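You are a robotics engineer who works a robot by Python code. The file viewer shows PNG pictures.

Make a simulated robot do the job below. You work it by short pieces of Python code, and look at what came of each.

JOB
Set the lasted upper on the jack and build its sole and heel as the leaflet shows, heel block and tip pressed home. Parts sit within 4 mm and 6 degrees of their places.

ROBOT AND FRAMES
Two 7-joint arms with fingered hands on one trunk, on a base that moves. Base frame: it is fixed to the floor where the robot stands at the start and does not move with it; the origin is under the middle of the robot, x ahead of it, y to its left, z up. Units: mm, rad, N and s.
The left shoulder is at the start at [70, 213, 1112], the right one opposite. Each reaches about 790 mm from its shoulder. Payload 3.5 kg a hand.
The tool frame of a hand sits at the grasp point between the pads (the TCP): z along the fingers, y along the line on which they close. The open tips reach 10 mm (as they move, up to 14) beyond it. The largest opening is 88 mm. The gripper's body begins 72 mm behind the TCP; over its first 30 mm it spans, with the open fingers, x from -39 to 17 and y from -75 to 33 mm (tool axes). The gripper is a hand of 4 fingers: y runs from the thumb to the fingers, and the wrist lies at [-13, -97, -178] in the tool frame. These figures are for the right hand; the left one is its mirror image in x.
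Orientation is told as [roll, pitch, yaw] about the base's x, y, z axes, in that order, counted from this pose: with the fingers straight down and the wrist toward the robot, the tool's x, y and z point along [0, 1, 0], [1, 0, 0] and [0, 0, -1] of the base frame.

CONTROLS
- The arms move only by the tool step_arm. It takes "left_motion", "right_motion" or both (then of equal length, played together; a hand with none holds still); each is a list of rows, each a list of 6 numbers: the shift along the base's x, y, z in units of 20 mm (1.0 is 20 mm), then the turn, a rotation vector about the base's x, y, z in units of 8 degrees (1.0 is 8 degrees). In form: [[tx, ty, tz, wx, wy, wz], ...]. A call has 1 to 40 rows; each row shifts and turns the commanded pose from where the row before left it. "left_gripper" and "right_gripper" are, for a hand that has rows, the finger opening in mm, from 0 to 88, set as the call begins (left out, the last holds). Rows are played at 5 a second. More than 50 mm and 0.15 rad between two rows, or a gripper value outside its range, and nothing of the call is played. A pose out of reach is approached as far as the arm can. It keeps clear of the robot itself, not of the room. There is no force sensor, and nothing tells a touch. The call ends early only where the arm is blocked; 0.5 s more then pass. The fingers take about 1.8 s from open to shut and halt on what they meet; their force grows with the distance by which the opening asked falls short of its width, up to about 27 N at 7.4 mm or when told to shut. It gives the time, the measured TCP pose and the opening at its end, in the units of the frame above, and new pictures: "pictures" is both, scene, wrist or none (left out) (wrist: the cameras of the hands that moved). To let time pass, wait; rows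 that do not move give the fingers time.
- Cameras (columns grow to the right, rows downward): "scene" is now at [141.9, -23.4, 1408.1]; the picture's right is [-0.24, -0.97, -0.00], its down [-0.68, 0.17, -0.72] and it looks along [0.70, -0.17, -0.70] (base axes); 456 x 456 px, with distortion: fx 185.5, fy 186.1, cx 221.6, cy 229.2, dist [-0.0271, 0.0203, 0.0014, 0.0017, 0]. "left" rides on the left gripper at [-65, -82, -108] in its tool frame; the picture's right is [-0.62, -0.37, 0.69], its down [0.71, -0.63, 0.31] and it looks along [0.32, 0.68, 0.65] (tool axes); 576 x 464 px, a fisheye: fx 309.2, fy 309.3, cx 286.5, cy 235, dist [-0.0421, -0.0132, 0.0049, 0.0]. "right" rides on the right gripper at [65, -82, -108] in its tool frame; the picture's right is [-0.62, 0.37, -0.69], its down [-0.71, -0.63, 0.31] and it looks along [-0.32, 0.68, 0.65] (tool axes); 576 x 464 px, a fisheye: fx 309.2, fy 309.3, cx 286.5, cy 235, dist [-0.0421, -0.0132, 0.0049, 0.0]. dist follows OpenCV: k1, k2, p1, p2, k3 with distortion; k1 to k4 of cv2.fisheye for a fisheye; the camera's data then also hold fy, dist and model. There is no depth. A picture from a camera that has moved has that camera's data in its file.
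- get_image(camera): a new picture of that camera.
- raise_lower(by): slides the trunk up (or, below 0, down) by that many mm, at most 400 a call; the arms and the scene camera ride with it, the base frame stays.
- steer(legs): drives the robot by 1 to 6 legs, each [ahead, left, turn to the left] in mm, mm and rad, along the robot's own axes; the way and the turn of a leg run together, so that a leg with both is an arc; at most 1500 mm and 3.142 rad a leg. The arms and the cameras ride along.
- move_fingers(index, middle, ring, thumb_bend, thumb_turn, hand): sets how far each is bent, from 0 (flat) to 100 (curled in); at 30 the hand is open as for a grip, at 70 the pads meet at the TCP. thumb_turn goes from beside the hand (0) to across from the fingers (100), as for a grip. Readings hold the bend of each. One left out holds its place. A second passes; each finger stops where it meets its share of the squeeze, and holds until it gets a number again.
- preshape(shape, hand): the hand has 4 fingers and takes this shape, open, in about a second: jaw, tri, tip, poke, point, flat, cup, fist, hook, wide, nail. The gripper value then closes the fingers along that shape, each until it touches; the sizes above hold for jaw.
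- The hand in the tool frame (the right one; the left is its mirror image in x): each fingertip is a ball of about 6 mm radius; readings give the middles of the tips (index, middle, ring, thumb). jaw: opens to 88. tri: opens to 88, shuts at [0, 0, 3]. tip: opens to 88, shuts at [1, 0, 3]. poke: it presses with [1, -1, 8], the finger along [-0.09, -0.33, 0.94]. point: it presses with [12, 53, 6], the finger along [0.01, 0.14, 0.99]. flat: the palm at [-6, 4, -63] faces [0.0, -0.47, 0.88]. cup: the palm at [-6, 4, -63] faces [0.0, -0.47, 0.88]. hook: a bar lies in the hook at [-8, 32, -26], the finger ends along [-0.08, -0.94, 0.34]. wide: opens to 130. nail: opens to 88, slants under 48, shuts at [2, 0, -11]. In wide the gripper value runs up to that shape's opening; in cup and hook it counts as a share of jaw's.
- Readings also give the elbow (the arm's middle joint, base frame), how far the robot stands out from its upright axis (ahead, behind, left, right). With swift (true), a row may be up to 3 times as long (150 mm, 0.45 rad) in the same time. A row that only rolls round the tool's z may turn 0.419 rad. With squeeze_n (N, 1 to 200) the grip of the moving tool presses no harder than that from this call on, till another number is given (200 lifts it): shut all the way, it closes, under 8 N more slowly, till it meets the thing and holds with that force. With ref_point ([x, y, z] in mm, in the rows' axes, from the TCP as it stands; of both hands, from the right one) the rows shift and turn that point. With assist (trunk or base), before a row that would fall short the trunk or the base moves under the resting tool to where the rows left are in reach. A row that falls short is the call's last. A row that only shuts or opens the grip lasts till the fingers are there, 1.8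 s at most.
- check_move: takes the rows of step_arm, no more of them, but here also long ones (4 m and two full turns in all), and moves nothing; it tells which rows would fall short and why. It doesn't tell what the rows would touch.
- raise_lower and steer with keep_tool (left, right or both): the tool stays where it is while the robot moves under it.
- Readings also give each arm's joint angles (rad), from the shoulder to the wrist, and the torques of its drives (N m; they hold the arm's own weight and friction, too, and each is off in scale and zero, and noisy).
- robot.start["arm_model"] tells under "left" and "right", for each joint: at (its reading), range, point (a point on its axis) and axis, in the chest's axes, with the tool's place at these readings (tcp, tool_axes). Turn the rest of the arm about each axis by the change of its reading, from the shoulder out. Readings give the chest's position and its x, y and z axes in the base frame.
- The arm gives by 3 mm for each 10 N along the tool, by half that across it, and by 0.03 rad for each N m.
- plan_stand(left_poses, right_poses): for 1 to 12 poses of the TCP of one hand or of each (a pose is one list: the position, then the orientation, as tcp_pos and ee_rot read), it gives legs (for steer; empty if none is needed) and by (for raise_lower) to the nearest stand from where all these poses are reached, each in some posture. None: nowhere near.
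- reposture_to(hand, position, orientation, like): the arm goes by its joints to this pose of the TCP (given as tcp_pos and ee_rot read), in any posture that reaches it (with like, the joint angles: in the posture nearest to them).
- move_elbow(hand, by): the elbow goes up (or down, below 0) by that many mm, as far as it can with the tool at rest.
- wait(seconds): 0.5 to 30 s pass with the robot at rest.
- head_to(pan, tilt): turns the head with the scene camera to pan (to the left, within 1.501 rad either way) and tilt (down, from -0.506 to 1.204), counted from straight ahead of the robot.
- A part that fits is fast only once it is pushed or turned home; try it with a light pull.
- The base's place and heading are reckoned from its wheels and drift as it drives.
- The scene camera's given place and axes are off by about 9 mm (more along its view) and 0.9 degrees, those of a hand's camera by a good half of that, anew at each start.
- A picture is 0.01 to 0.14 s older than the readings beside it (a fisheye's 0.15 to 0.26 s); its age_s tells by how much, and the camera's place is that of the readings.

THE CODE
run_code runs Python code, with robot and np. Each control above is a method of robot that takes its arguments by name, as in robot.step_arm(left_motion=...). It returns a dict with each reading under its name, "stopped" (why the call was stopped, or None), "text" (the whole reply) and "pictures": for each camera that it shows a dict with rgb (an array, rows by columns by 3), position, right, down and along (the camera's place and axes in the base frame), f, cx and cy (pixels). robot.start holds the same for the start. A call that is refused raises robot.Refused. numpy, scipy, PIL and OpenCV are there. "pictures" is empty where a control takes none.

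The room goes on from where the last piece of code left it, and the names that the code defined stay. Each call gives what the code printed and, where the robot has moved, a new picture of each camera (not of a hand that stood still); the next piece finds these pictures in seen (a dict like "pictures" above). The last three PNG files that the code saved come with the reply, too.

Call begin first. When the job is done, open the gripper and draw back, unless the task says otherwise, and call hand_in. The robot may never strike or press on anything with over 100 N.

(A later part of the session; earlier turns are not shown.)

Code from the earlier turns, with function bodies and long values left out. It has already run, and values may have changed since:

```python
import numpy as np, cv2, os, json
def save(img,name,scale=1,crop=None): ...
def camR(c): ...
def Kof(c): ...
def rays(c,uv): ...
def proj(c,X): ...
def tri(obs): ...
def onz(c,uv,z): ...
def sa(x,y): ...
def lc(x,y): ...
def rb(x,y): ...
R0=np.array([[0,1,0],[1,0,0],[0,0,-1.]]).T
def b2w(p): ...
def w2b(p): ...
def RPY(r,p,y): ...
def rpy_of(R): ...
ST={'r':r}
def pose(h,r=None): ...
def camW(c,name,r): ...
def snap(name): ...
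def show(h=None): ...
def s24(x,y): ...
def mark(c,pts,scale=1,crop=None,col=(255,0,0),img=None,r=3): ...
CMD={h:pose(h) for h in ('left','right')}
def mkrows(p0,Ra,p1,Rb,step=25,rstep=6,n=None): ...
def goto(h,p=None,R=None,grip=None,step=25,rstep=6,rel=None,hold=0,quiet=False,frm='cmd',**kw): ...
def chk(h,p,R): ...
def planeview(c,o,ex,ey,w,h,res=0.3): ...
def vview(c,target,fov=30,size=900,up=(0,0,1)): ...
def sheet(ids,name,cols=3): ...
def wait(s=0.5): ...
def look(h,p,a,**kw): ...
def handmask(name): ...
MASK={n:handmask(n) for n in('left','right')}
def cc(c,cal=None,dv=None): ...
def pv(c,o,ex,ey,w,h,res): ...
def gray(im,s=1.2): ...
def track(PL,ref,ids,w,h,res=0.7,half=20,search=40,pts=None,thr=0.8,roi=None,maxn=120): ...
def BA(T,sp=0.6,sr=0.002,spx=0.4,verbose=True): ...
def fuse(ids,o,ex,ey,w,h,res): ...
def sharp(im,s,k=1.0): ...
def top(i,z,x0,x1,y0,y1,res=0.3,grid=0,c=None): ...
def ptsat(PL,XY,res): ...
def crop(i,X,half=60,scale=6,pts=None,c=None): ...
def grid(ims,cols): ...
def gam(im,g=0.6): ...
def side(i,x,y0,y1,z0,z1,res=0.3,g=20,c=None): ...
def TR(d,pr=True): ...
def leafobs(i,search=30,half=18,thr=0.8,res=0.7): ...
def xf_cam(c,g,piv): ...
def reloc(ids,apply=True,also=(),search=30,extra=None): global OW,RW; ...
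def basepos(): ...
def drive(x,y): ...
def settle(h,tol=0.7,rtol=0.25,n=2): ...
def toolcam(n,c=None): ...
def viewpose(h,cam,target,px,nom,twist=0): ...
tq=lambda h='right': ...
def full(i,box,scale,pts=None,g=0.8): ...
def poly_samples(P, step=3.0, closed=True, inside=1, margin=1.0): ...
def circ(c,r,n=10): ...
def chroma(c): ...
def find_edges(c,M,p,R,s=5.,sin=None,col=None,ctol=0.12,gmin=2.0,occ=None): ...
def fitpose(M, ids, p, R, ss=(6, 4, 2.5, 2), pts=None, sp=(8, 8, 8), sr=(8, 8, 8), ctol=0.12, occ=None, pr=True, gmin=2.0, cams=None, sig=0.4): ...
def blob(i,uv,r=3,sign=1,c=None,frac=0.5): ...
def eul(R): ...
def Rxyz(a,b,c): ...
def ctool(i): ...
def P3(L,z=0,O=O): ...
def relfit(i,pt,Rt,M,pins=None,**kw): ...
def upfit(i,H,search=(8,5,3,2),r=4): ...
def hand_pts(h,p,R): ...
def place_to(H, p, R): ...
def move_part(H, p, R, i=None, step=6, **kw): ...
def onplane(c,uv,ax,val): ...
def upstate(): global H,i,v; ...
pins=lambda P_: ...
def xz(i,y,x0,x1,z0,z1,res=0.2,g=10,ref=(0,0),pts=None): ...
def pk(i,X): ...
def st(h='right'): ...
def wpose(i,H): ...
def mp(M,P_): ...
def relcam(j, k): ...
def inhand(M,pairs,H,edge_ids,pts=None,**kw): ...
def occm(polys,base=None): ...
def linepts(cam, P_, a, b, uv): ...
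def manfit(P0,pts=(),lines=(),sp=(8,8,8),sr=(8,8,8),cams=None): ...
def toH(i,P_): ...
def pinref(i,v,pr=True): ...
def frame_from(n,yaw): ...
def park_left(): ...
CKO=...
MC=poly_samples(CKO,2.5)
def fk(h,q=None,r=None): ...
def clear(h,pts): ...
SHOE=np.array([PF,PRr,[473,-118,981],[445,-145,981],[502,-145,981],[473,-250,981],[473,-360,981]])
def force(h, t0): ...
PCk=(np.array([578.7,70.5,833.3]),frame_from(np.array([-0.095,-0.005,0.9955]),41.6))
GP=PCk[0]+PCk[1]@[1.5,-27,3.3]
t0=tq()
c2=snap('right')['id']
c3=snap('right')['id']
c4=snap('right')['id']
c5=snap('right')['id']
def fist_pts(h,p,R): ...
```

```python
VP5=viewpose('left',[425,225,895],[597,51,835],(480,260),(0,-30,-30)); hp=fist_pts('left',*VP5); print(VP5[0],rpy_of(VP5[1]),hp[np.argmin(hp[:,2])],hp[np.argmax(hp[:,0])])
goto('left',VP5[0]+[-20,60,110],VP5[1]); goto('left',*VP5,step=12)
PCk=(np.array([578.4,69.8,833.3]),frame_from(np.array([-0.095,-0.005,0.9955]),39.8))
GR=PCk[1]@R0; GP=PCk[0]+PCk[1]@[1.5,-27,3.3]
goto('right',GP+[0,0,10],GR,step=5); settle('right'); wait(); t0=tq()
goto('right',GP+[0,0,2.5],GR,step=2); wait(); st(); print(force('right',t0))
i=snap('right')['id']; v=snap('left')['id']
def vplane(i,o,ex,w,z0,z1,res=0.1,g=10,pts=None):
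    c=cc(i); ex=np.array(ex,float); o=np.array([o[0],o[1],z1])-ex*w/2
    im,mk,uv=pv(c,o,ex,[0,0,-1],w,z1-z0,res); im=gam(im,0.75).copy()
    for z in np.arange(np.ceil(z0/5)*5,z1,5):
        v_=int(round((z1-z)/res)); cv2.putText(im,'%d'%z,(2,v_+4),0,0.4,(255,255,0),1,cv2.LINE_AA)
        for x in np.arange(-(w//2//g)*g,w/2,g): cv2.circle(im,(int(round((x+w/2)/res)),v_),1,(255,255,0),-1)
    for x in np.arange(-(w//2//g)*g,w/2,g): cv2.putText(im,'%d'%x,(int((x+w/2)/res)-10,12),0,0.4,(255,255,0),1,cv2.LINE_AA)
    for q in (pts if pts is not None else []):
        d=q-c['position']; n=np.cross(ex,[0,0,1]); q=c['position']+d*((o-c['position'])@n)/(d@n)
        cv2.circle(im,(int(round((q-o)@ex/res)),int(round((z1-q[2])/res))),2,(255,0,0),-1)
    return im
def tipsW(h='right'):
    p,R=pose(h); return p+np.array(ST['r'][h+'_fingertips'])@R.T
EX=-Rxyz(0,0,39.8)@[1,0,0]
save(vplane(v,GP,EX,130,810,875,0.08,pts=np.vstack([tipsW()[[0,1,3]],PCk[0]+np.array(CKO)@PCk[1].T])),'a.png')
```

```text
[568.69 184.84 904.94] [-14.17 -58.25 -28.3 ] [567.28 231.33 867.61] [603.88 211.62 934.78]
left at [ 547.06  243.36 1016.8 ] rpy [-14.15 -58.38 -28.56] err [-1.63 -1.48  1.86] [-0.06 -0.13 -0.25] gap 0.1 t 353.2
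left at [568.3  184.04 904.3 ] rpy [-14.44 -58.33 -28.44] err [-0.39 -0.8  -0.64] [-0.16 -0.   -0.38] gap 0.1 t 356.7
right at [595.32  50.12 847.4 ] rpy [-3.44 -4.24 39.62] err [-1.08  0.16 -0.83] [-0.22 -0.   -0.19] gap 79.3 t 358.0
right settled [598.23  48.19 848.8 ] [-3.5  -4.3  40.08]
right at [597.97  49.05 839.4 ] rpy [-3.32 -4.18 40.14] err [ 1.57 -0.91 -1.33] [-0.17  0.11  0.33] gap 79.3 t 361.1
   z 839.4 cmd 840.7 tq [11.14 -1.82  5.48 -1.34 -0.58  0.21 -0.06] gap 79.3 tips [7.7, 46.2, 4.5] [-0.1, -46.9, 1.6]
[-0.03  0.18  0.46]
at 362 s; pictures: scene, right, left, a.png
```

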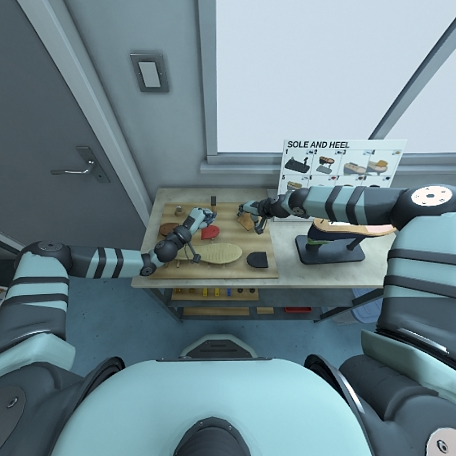

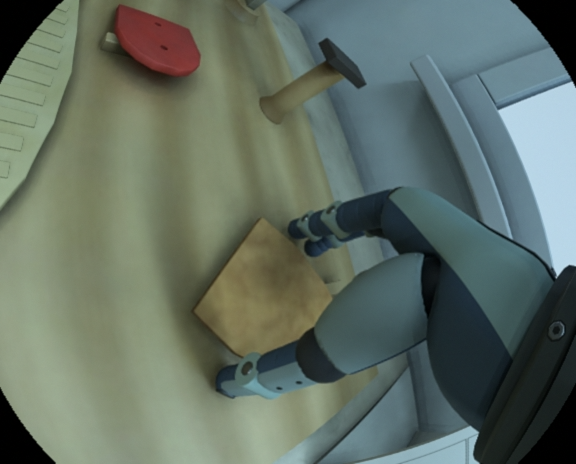

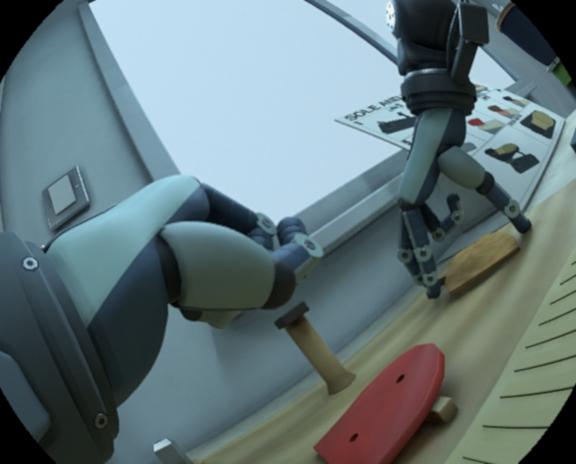

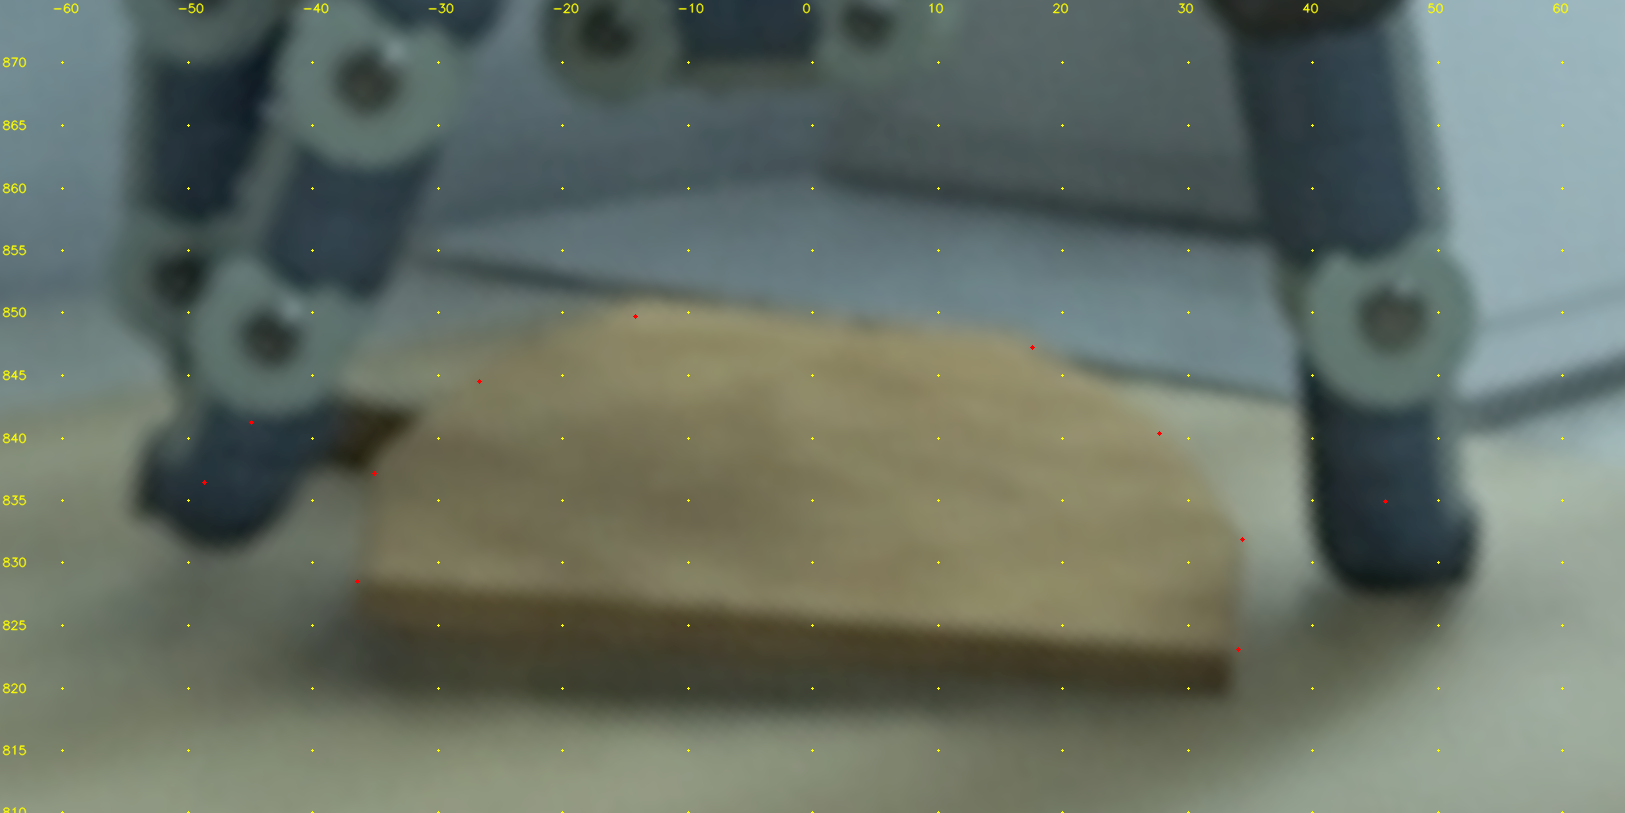

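```python
goto('right',rel=[0,0,6],step=3,quiet=True)
GR=RPY(-1.5,-1.0,39.8); GP=PCk[0]+PCk[1]@[3,-41,0]; GP[2]=838.0; print(GP)
goto('right',GP+[0,0,6],GR,step=4); settle('right'); goto('right',grip=72,hold=2,quiet=True); wait(); t0=tq(); st()
for dz in (2.5,1,0):
    goto('right',GP+[0,0,dz],step=2,quiet=True); wait(); st(); F=force('right',t0); print('   F',F)
    if F[2]>1.5: break
i=snap('right')['id']; v=snap('left')['id']
save(vplane(v,GP,EX,130,810,875,0.08,pts=np.vstack([tipsW()[[0,1,3]],PCk[0]+np.array(CKO)@PCk[1].T])),'a.png')
```

```text
[606.76  40.15 838.  ]
right at [607.32  39.2  843.5 ] rpy [-1.49 -1.09 40.14] err [ 0.56 -0.96 -0.5 ] [ 0.06 -0.06  0.34] gap 79.3 t 363.5
right settled [606.75  41.12 844.2 ] [-1.38 -1.09 39.68]
   z 843.9 cmd 844.0 tq [11.64 -1.26  5.73 -1.71 -0.61  0.16 -0.05] gap 71.2 tips [7.7, 42.2, 2.6] [-0.5, -42.6, 2.3]
   z 840.9 cmd 840.5 tq [11.7  -1.26  5.76 -1.62 -0.65  0.17  0.  ] gap 71.2 tips [7.7, 42.2, 2.6] [-0.5, -42.6, 2.3]
   F [-0.08 -0.17  0.03]
   z 838.8 cmd 839.0 tq [11.66 -1.31  5.79 -1.58 -0.64  0.17 -0.05] gap 71.2 tips [7.7, 42.2, 2.6] [-0.5, -42.6, 2.3]
   F [-0.09 -0.17  0.1 ]
   z 837.1 cmd 838.0 tq [11.64 -1.46  5.77 -1.6  -0.59  0.16 -0.05] gap 71.2 tips [7.7, 42.2, 2.6] [-0.1, -42.5, 3.1]
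   F [ 0.02 -0.06  0.11]
at 370 s; pictures: scene, right, a.png
```

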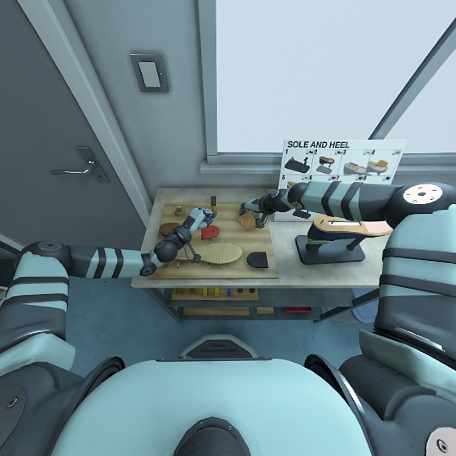

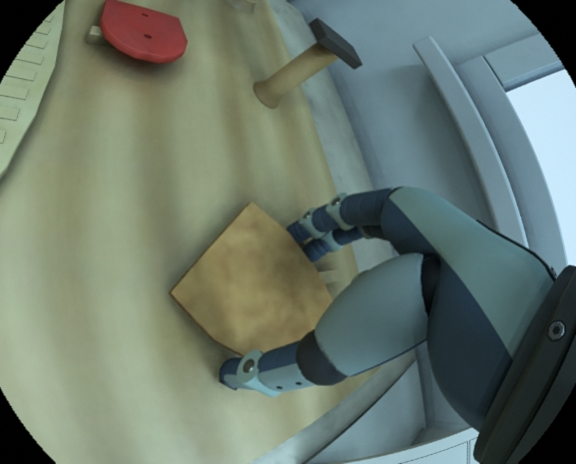

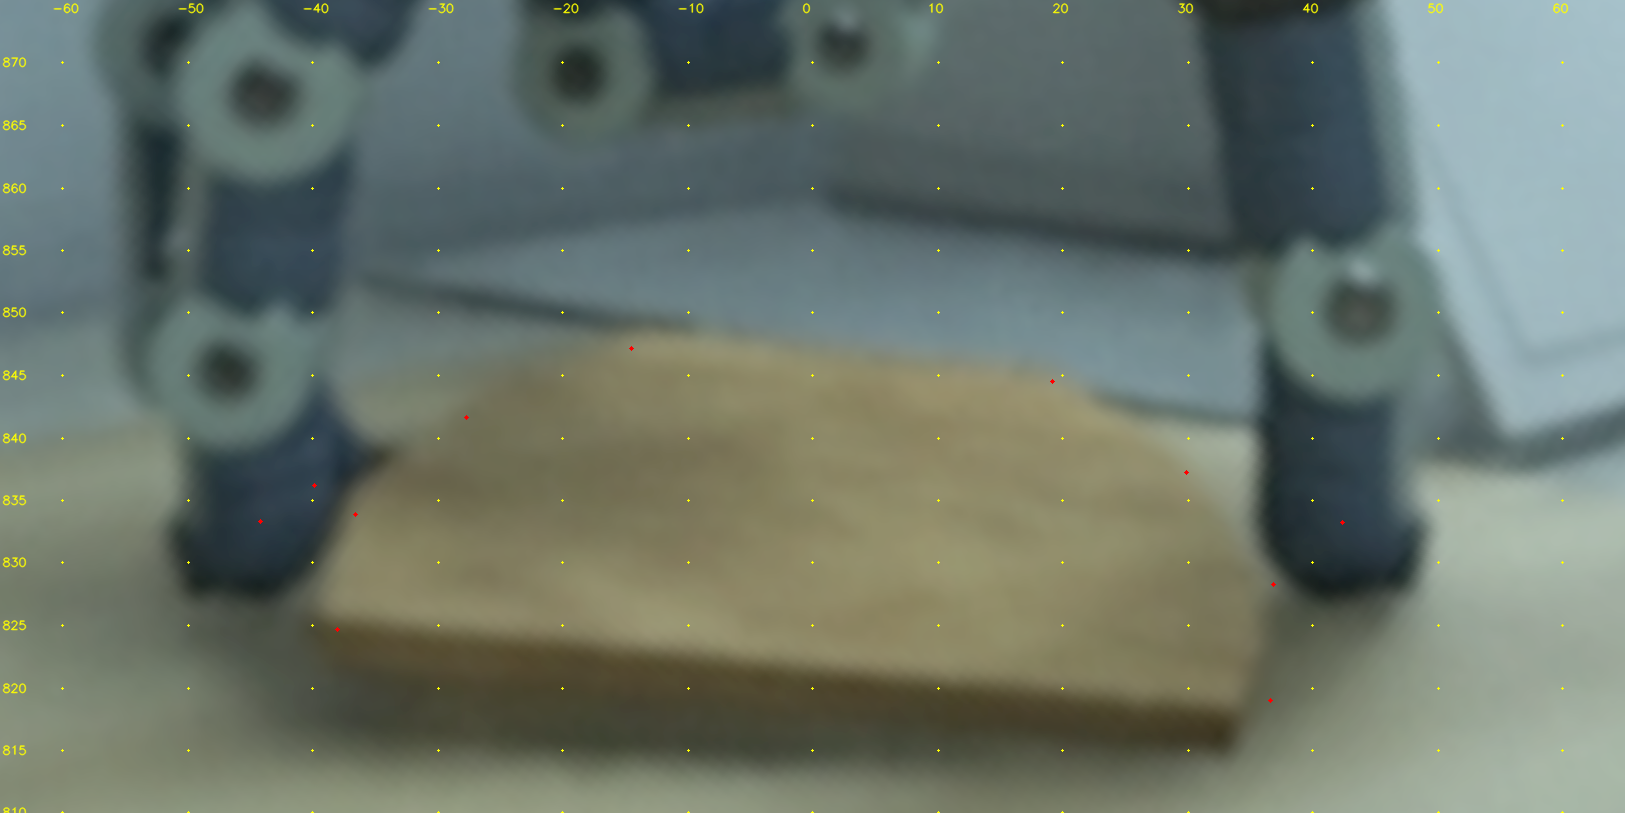

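```python
goto('right',grip=45,squeeze_n=4,hold=6,quiet=True); wait(1.0); st(); print(ST['r']['right_fingertips'],force('right',t0)); i=snap('right')['id']; v=snap('left')['id']
a1=vplane(v,GP,EX,130,810,875,0.09)
goto('right',rel=[0,0,5],step=1.5,quiet=True); wait(); st(); i2=snap('right')['id']; v2=snap('left')['id']
save(np.vstack([a1,vplane(v2,GP,EX,130,810,875,0.09)]),'a.png')
```

```text
z 839.0 cmd 838.0 tq [10.45 -0.55  4.06 -1.37 -0.1   0.21 -0.06] gap 44.1 tips [7.3, 24.7, 2.4] [-0.1, -27.7, 2.2]
[[7.3, 24.7, 2.4], [-6.8, 30.9, 2.6], [-21.3, -6.6, -47.4], [-0.1, -27.7, 2.2]] [-0.41  0.85  3.12]
   z 842.9 cmd 843.0 tq [11.17 -1.33  5.03 -1.72 -0.38  0.28 -0.04] gap 44.6 tips [7.0, 28.2, 2.1] [-0.7, -29.4, 2.7]
at 374 s; pictures: scene, right, a.png
```

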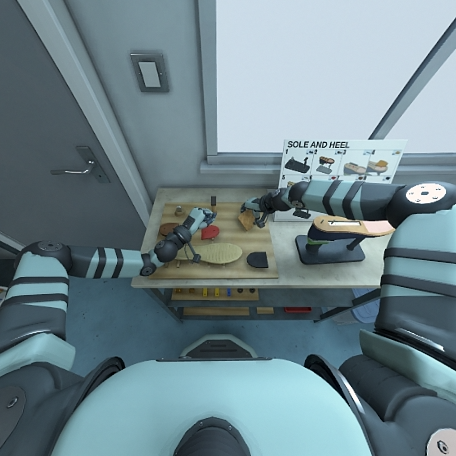

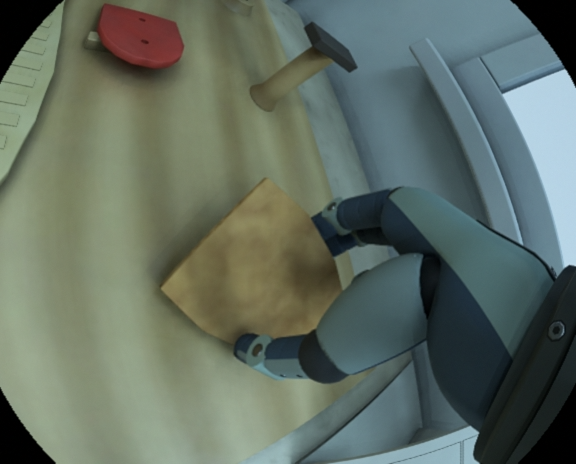

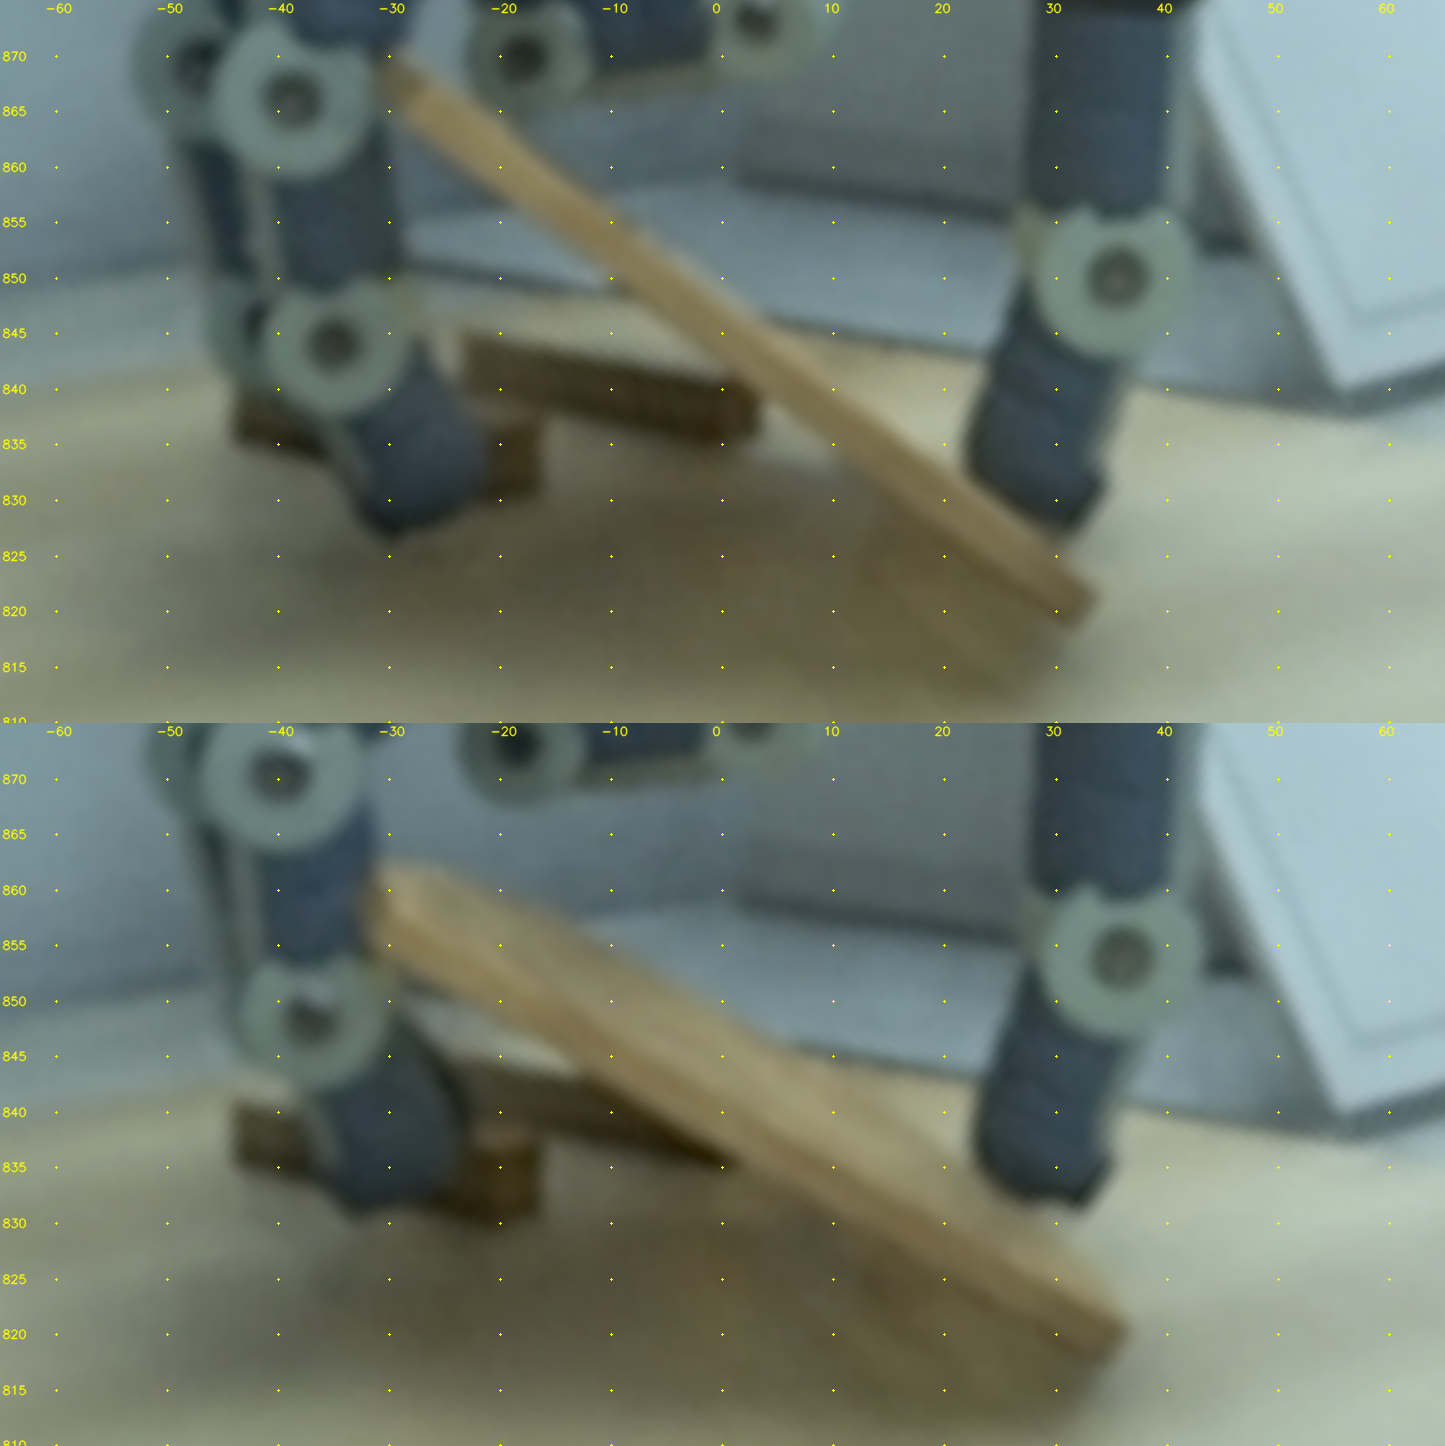

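```python
goto('right',rel=[0,0,-3],step=1.5,quiet=True)
ims=[]
for g in (54,64,74,84):
    goto('right',grip=g,hold=3,quiet=True); wait(); v=snap('left')['id']; ims.append(vplane(v,GP,EX,130,810,875,0.15))
st()
goto('right',rel=[0,0,35],step=5,quiet=True); wait(); i=snap('right')['id']; v=snap('left')['id']
save(grid(ims,2),'a.png')
save(grid([top(i,835,540,680,-20,110,0.2,10),vplane(v,GP,EX,130,810,875,0.15)],2),'b.png')
```

```text
z 841.1 cmd 840.0 tq [11.74 -1.3   5.5  -1.56 -0.64  0.2  -0.01] gap 81.3 tips [6.4, 47.7, 3.1] [0.4, -49.3, 2.0]
at 385 s; pictures: scene, right, a.png, b.png
```

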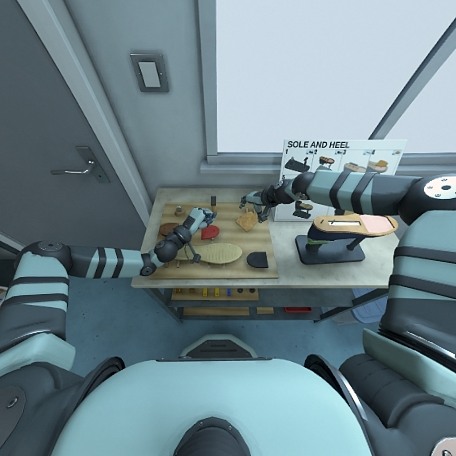

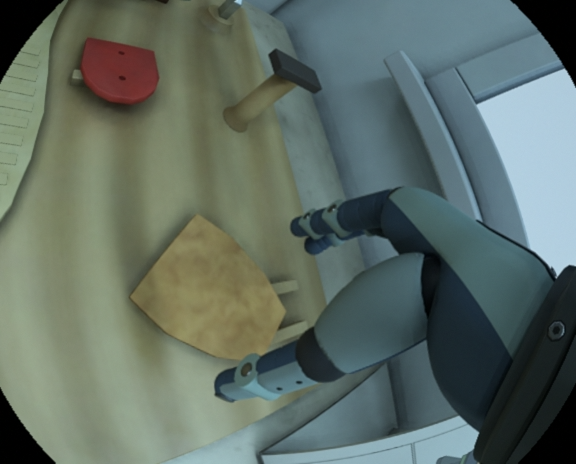

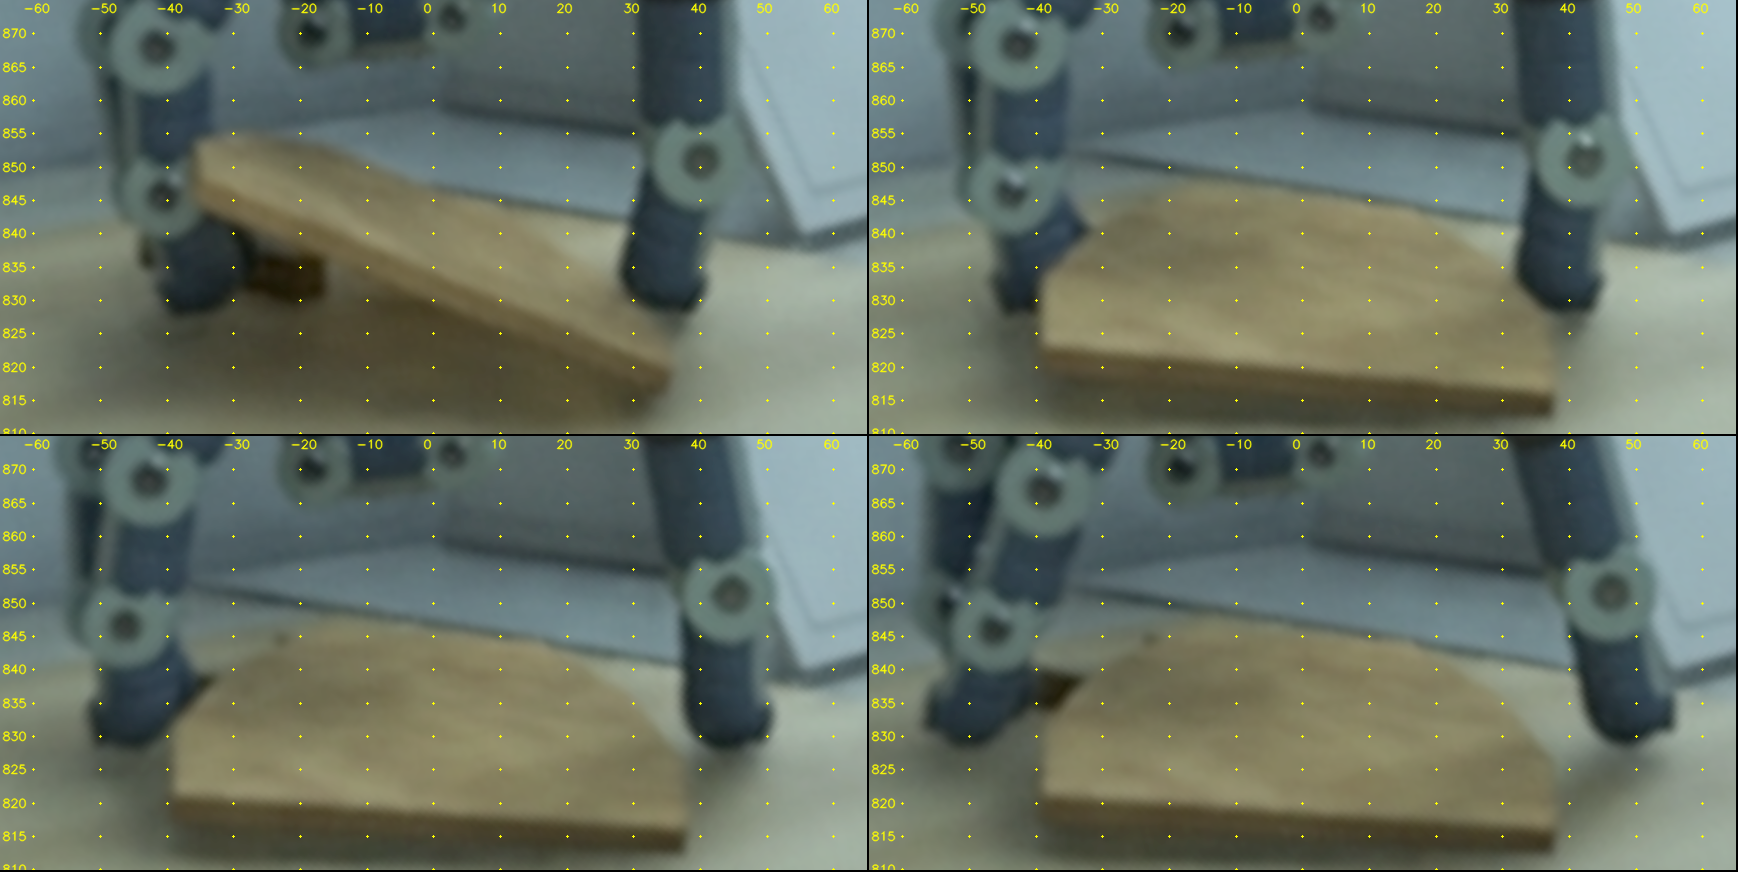

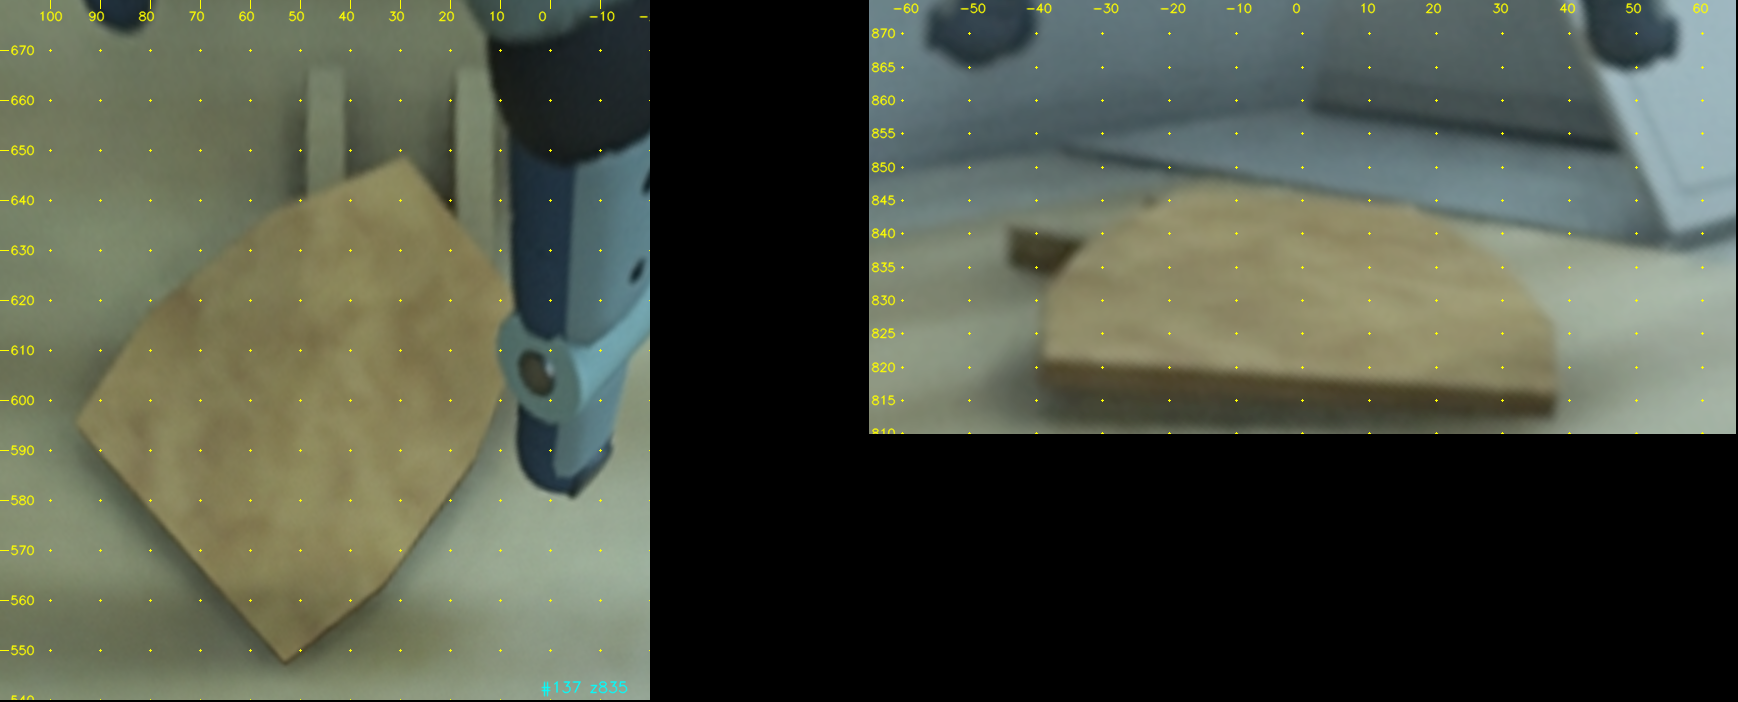

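```python
goto('right',[606,40,885],RPY(0,0,40),step=5,quiet=True)
ST['r']=robot.preshape(shape='nail',hand='right')
ims=[]
for g in (64,60,56,52,48,42):
    r=goto('right',grip=g,hold=3,quiet=True,squeeze_n=200); wait(); v=snap('left')['id']; p,R=pose('right'); print(g,r['right_finger_gap'],r['right_fingertips'][0],r['right_fingertips'][3],p)
    ims.append(vplane(v,p,EX,130,870,925,0.15,pts=tipsW()[[0,3]]))
save(grid(ims,2),'a.png')
```

```text
64 63.4 [0.0, 38.5, -2.1] [-1.8, -37.4, -1.5] [606.15  41.23 885.2 ]
60 59.7 [-0.3, 35.3, -4.5] [-1.4, -36.9, -5.6] [606.15  41.23 885.2 ]
56 56.4 [-0.4, 34.2, -5.8] [-0.5, -34.4, -7.1] [606.15  41.23 885.2 ]
52 51.6 [-0.3, 32.3, -7.9] [0.5, -33.1, -10.0] [606.15  41.23 885.2 ]
48 47.5 [-0.1, 29.8, -10.3] [-0.5, -30.5, -10.6] [606.15  41.23 885.2 ]
42 41.6 [0.0, 27.4, -9.9] [0.6, -28.3, -11.2] [606.15  41.23 885.2 ]
at 398 s; pictures: scene, right, a.png
```

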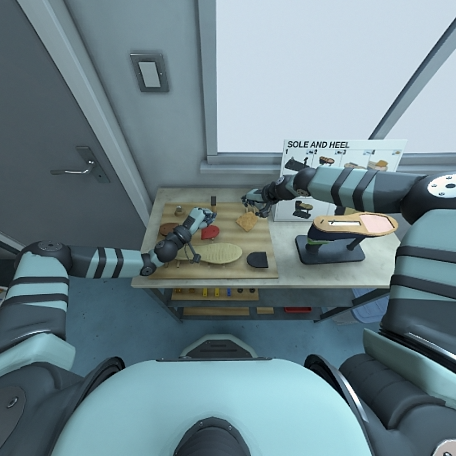

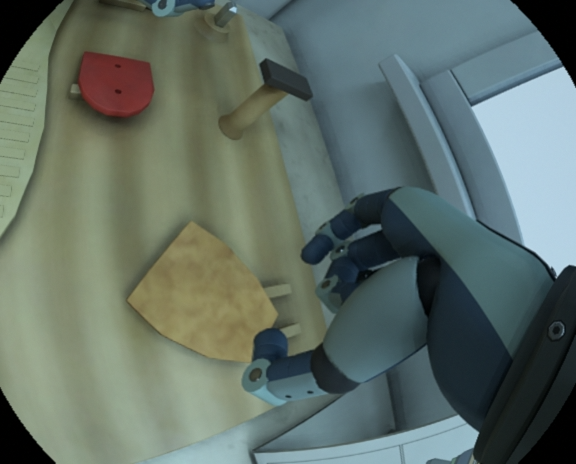

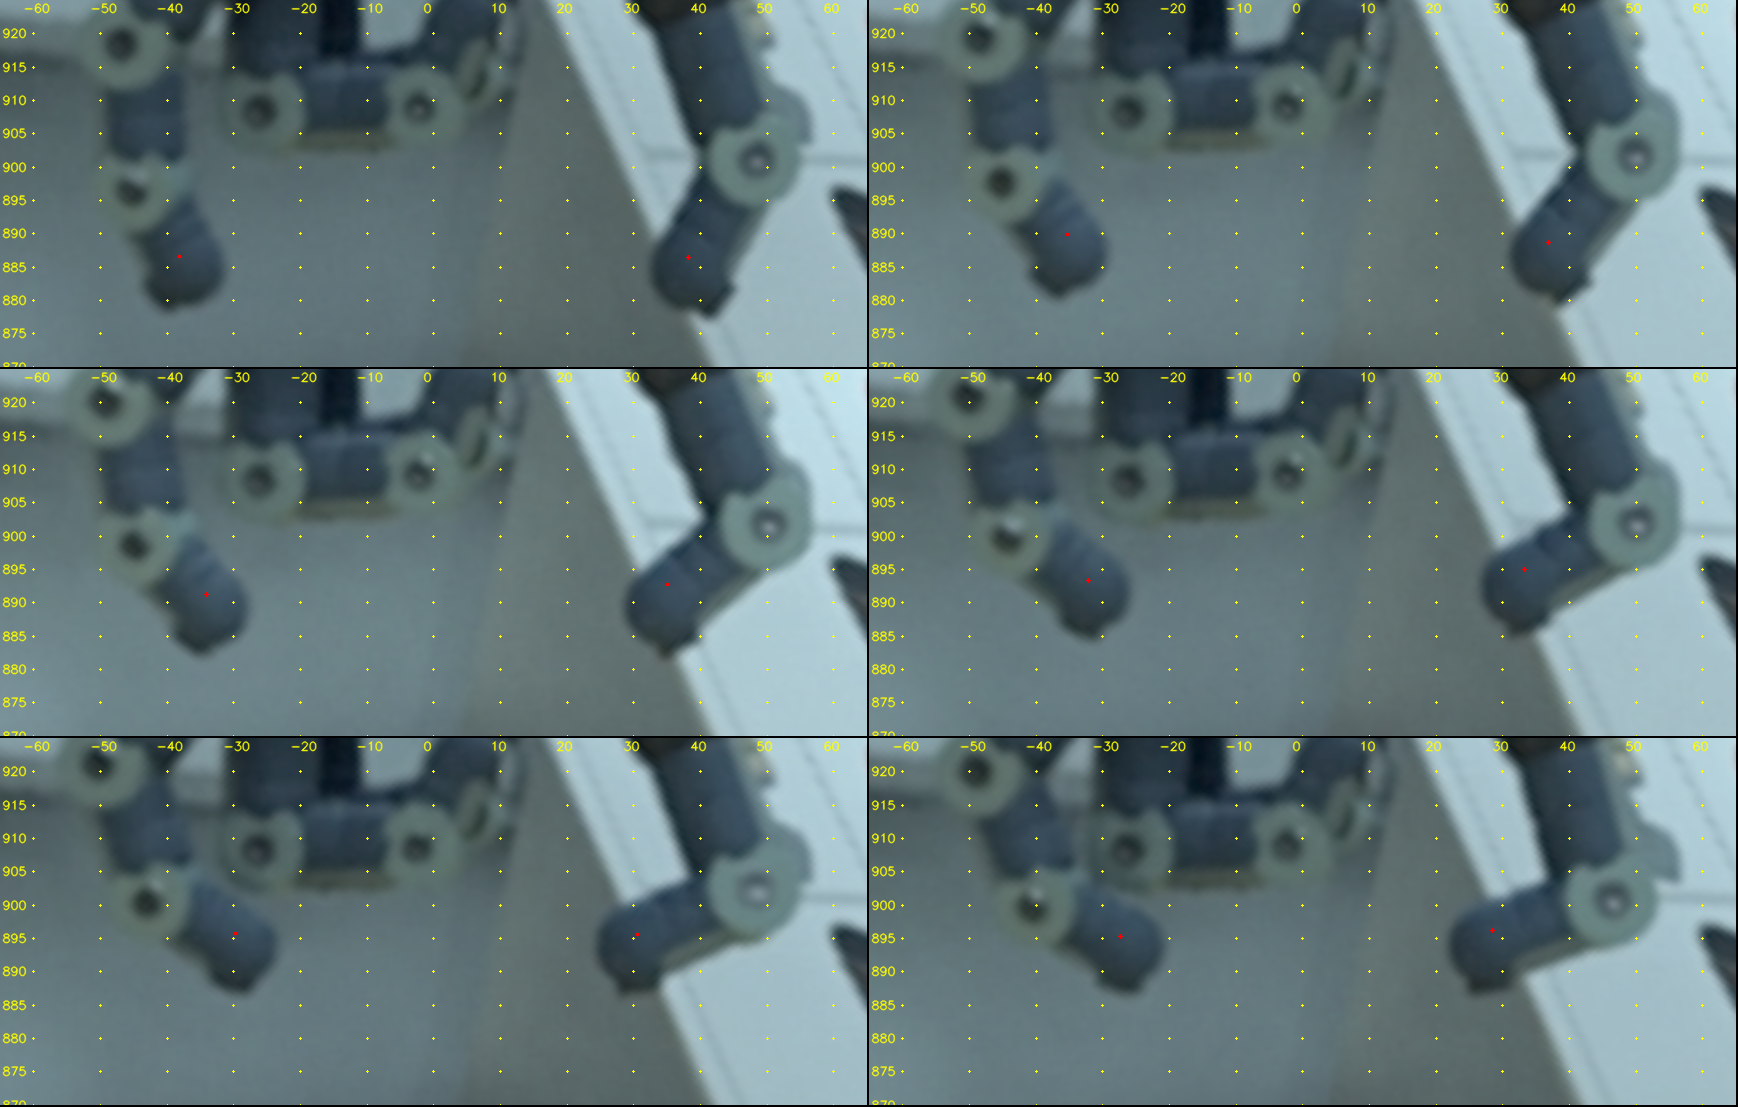

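```python
goto('right',[590,70,895],RPY(0,0,41),step=8,quiet=True)
ST['r']=robot.preshape(shape='poke',hand='right'); wait(); print(ST['r']['right_fingertips'])
i=snap('right')['id']; v=snap('left')['id']
OCH=occm([[(255,262),(300,225),(400,180),(576,265),(576,464),(465,464),(420,360),(330,395),(255,385)]])
def corkfit(i,P0,occ=OCH,pr=True,sr=(1.5,1.5,10),sp=(10,10,1),ss=(9,5,3,2)):
    P_=fitpose(MC,[i],*P0,ss=ss,ctol=0.15,occ={i:occ},sp=sp,sr=sr,gmin=3,pr=pr)
    if pr: print('   COM',P_[0]+P_[1]@[2.5,-38,0])
    return P_
PCk=corkfit(i,(np.array([572.5,73,832.3]),frame_from(np.array([-0.10,-0.005,0.995]),41)))
save(grid([full(i,(100,150,460,464),2.5,mp(MC,PCk)),full(v,(380,120,576,330),3.7,mp(MC,PCk))],2),'a.png')
```

```text
[[2.3, 1.1, 2.7], [-6.8, -2.8, -39.7], [-21.2, -5.8, -46.3], [4.2, -1.4, -33.8]]
fit p [572.74  76.81 832.63] rot [-3.63 -3.67 41.67] sd [0.2  0.08 0.48 0.25 0.53 0.15] {145: (75, 0.12)}
   COM [599.7   50.03 835.19]
at 401 s; pictures: scene, right, a.png
```

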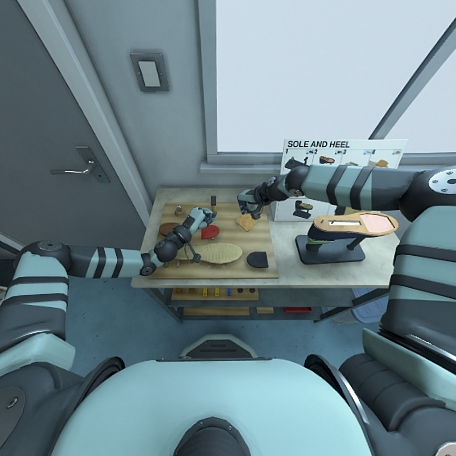

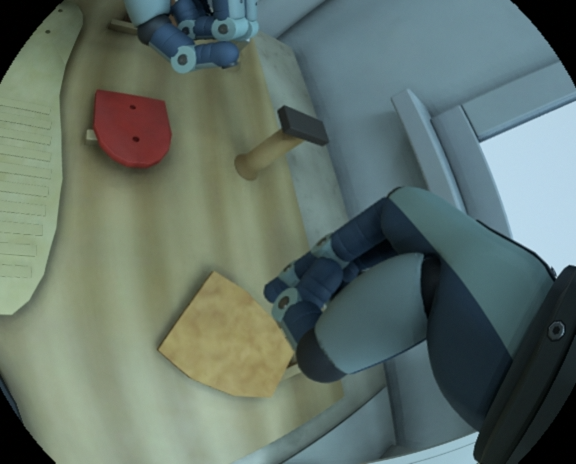

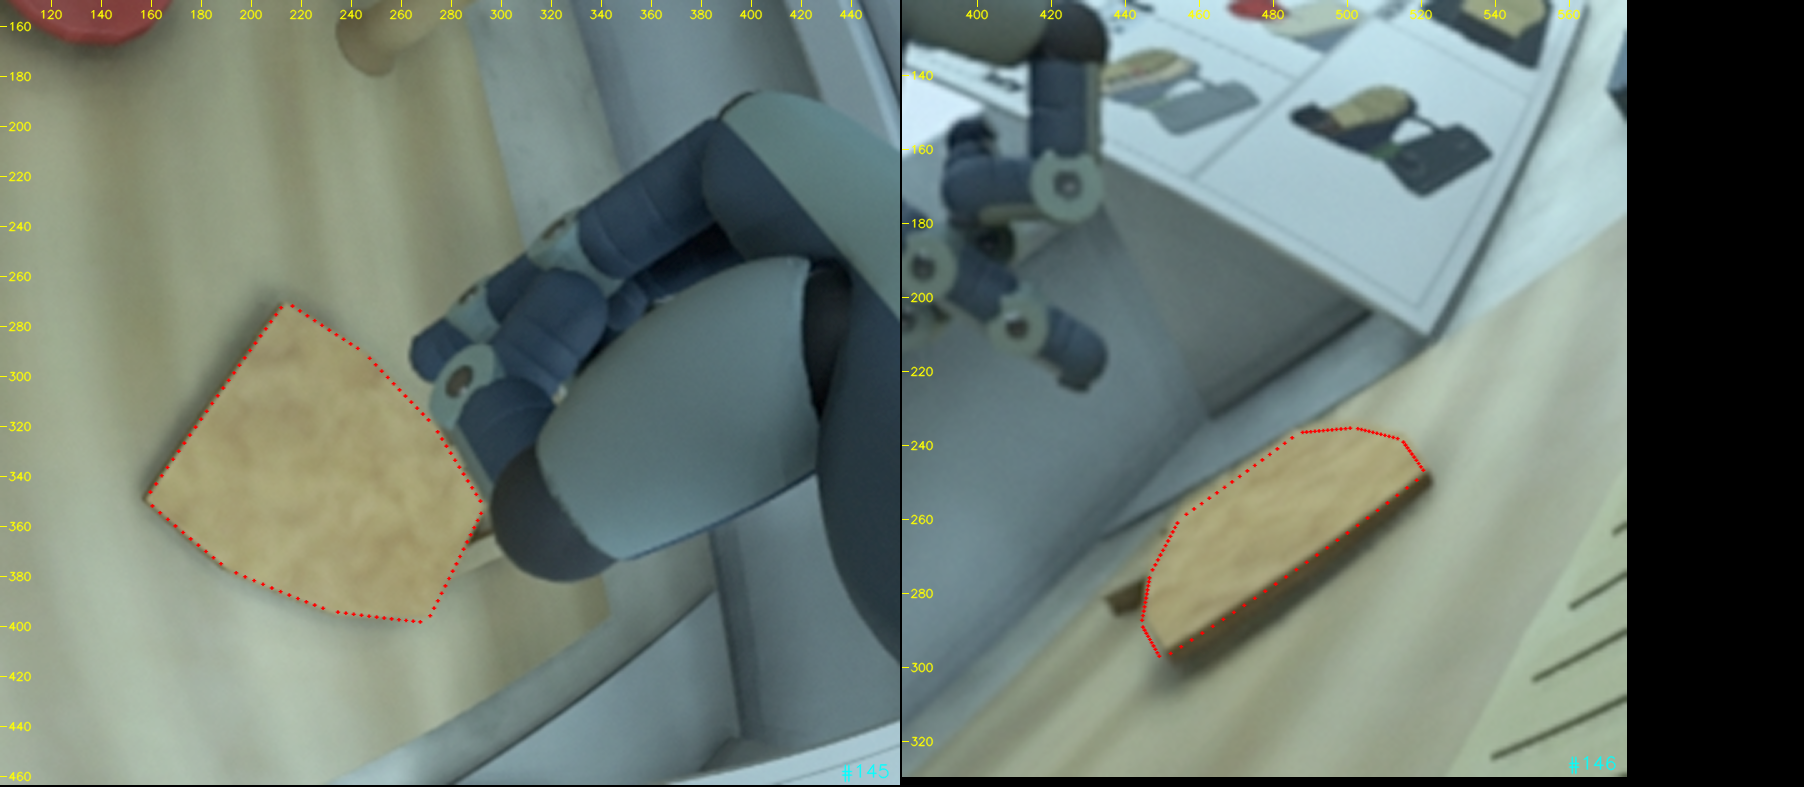

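```python
TIP=np.array([2.0,0.8,3.5])
def tip_to(xy,z,R=None,**kw):
    R=CMD['right'][1] if R is None else R; p=np.array([xy[0],xy[1],0.])-R@TIP; p[2]=z; return goto('right',p,R,**kw)
q=PCk[0]+PCk[1]@[2.5,13,0]
tip_to(q,852,step=8); settle('right'); wait(); t0=tq()
for z in (841,838.5):
    tip_to(q,z,step=3,quiet=True); wait(); st(); print(force('right',t0))
d=PCk[1]@[0,-1,0]; d[2]=0; d/=np.linalg.norm(d)
goto('right',rel=d*21,step=2); wait(); print(force('right',t0)); i=snap('right')['id']; v=snap('left')['id']
P_=(PCk[0]+d*14+[0,0,0.5],PCk[1])
save(grid([full(i,(150,180,460,464),2.8,mp(MC,P_)),full(v,(380,120,576,330),3.7,mp(MC,P_))],2),'a.png')
```

```text
right at [565.28  85.7  852.4 ] rpy [-0.23 -0.4  41.06] err [-1.45 -0.46  0.4 ] [ 0.09 -0.45  0.05] gap 0.1 t 403.0
right settled [565.92  85.89 852.6 ] [ 0.23  0.06 41.06]
   z 842.5 cmd 841.0 tq [11.43 -0.7   5.62 -1.52 -0.56  0.21  0.01] gap 0.1 tips [2.3, 1.1, 2.7] [4.2, -1.4, -33.8]
[ 0.14  0.27 -0.15]
   z 839.7 cmd 838.5 tq [11.07 -0.99  5.77 -1.5  -0.57  0.2  -0.04] gap 0.1 tips [2.3, 1.1, 2.7] [4.2, -1.4, -33.8]
[-0.09 -0.12  0.44]
right at [580.55  69.64 839.4 ] rpy [ 0.17  0.06 41.06] err [-0.08 -0.77  0.9 ] [0.09 0.16 0.06] gap 0.1 t 409.7
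[ 0.01 -0.25  0.34]
at 410 s; pictures: scene, right, a.png
```

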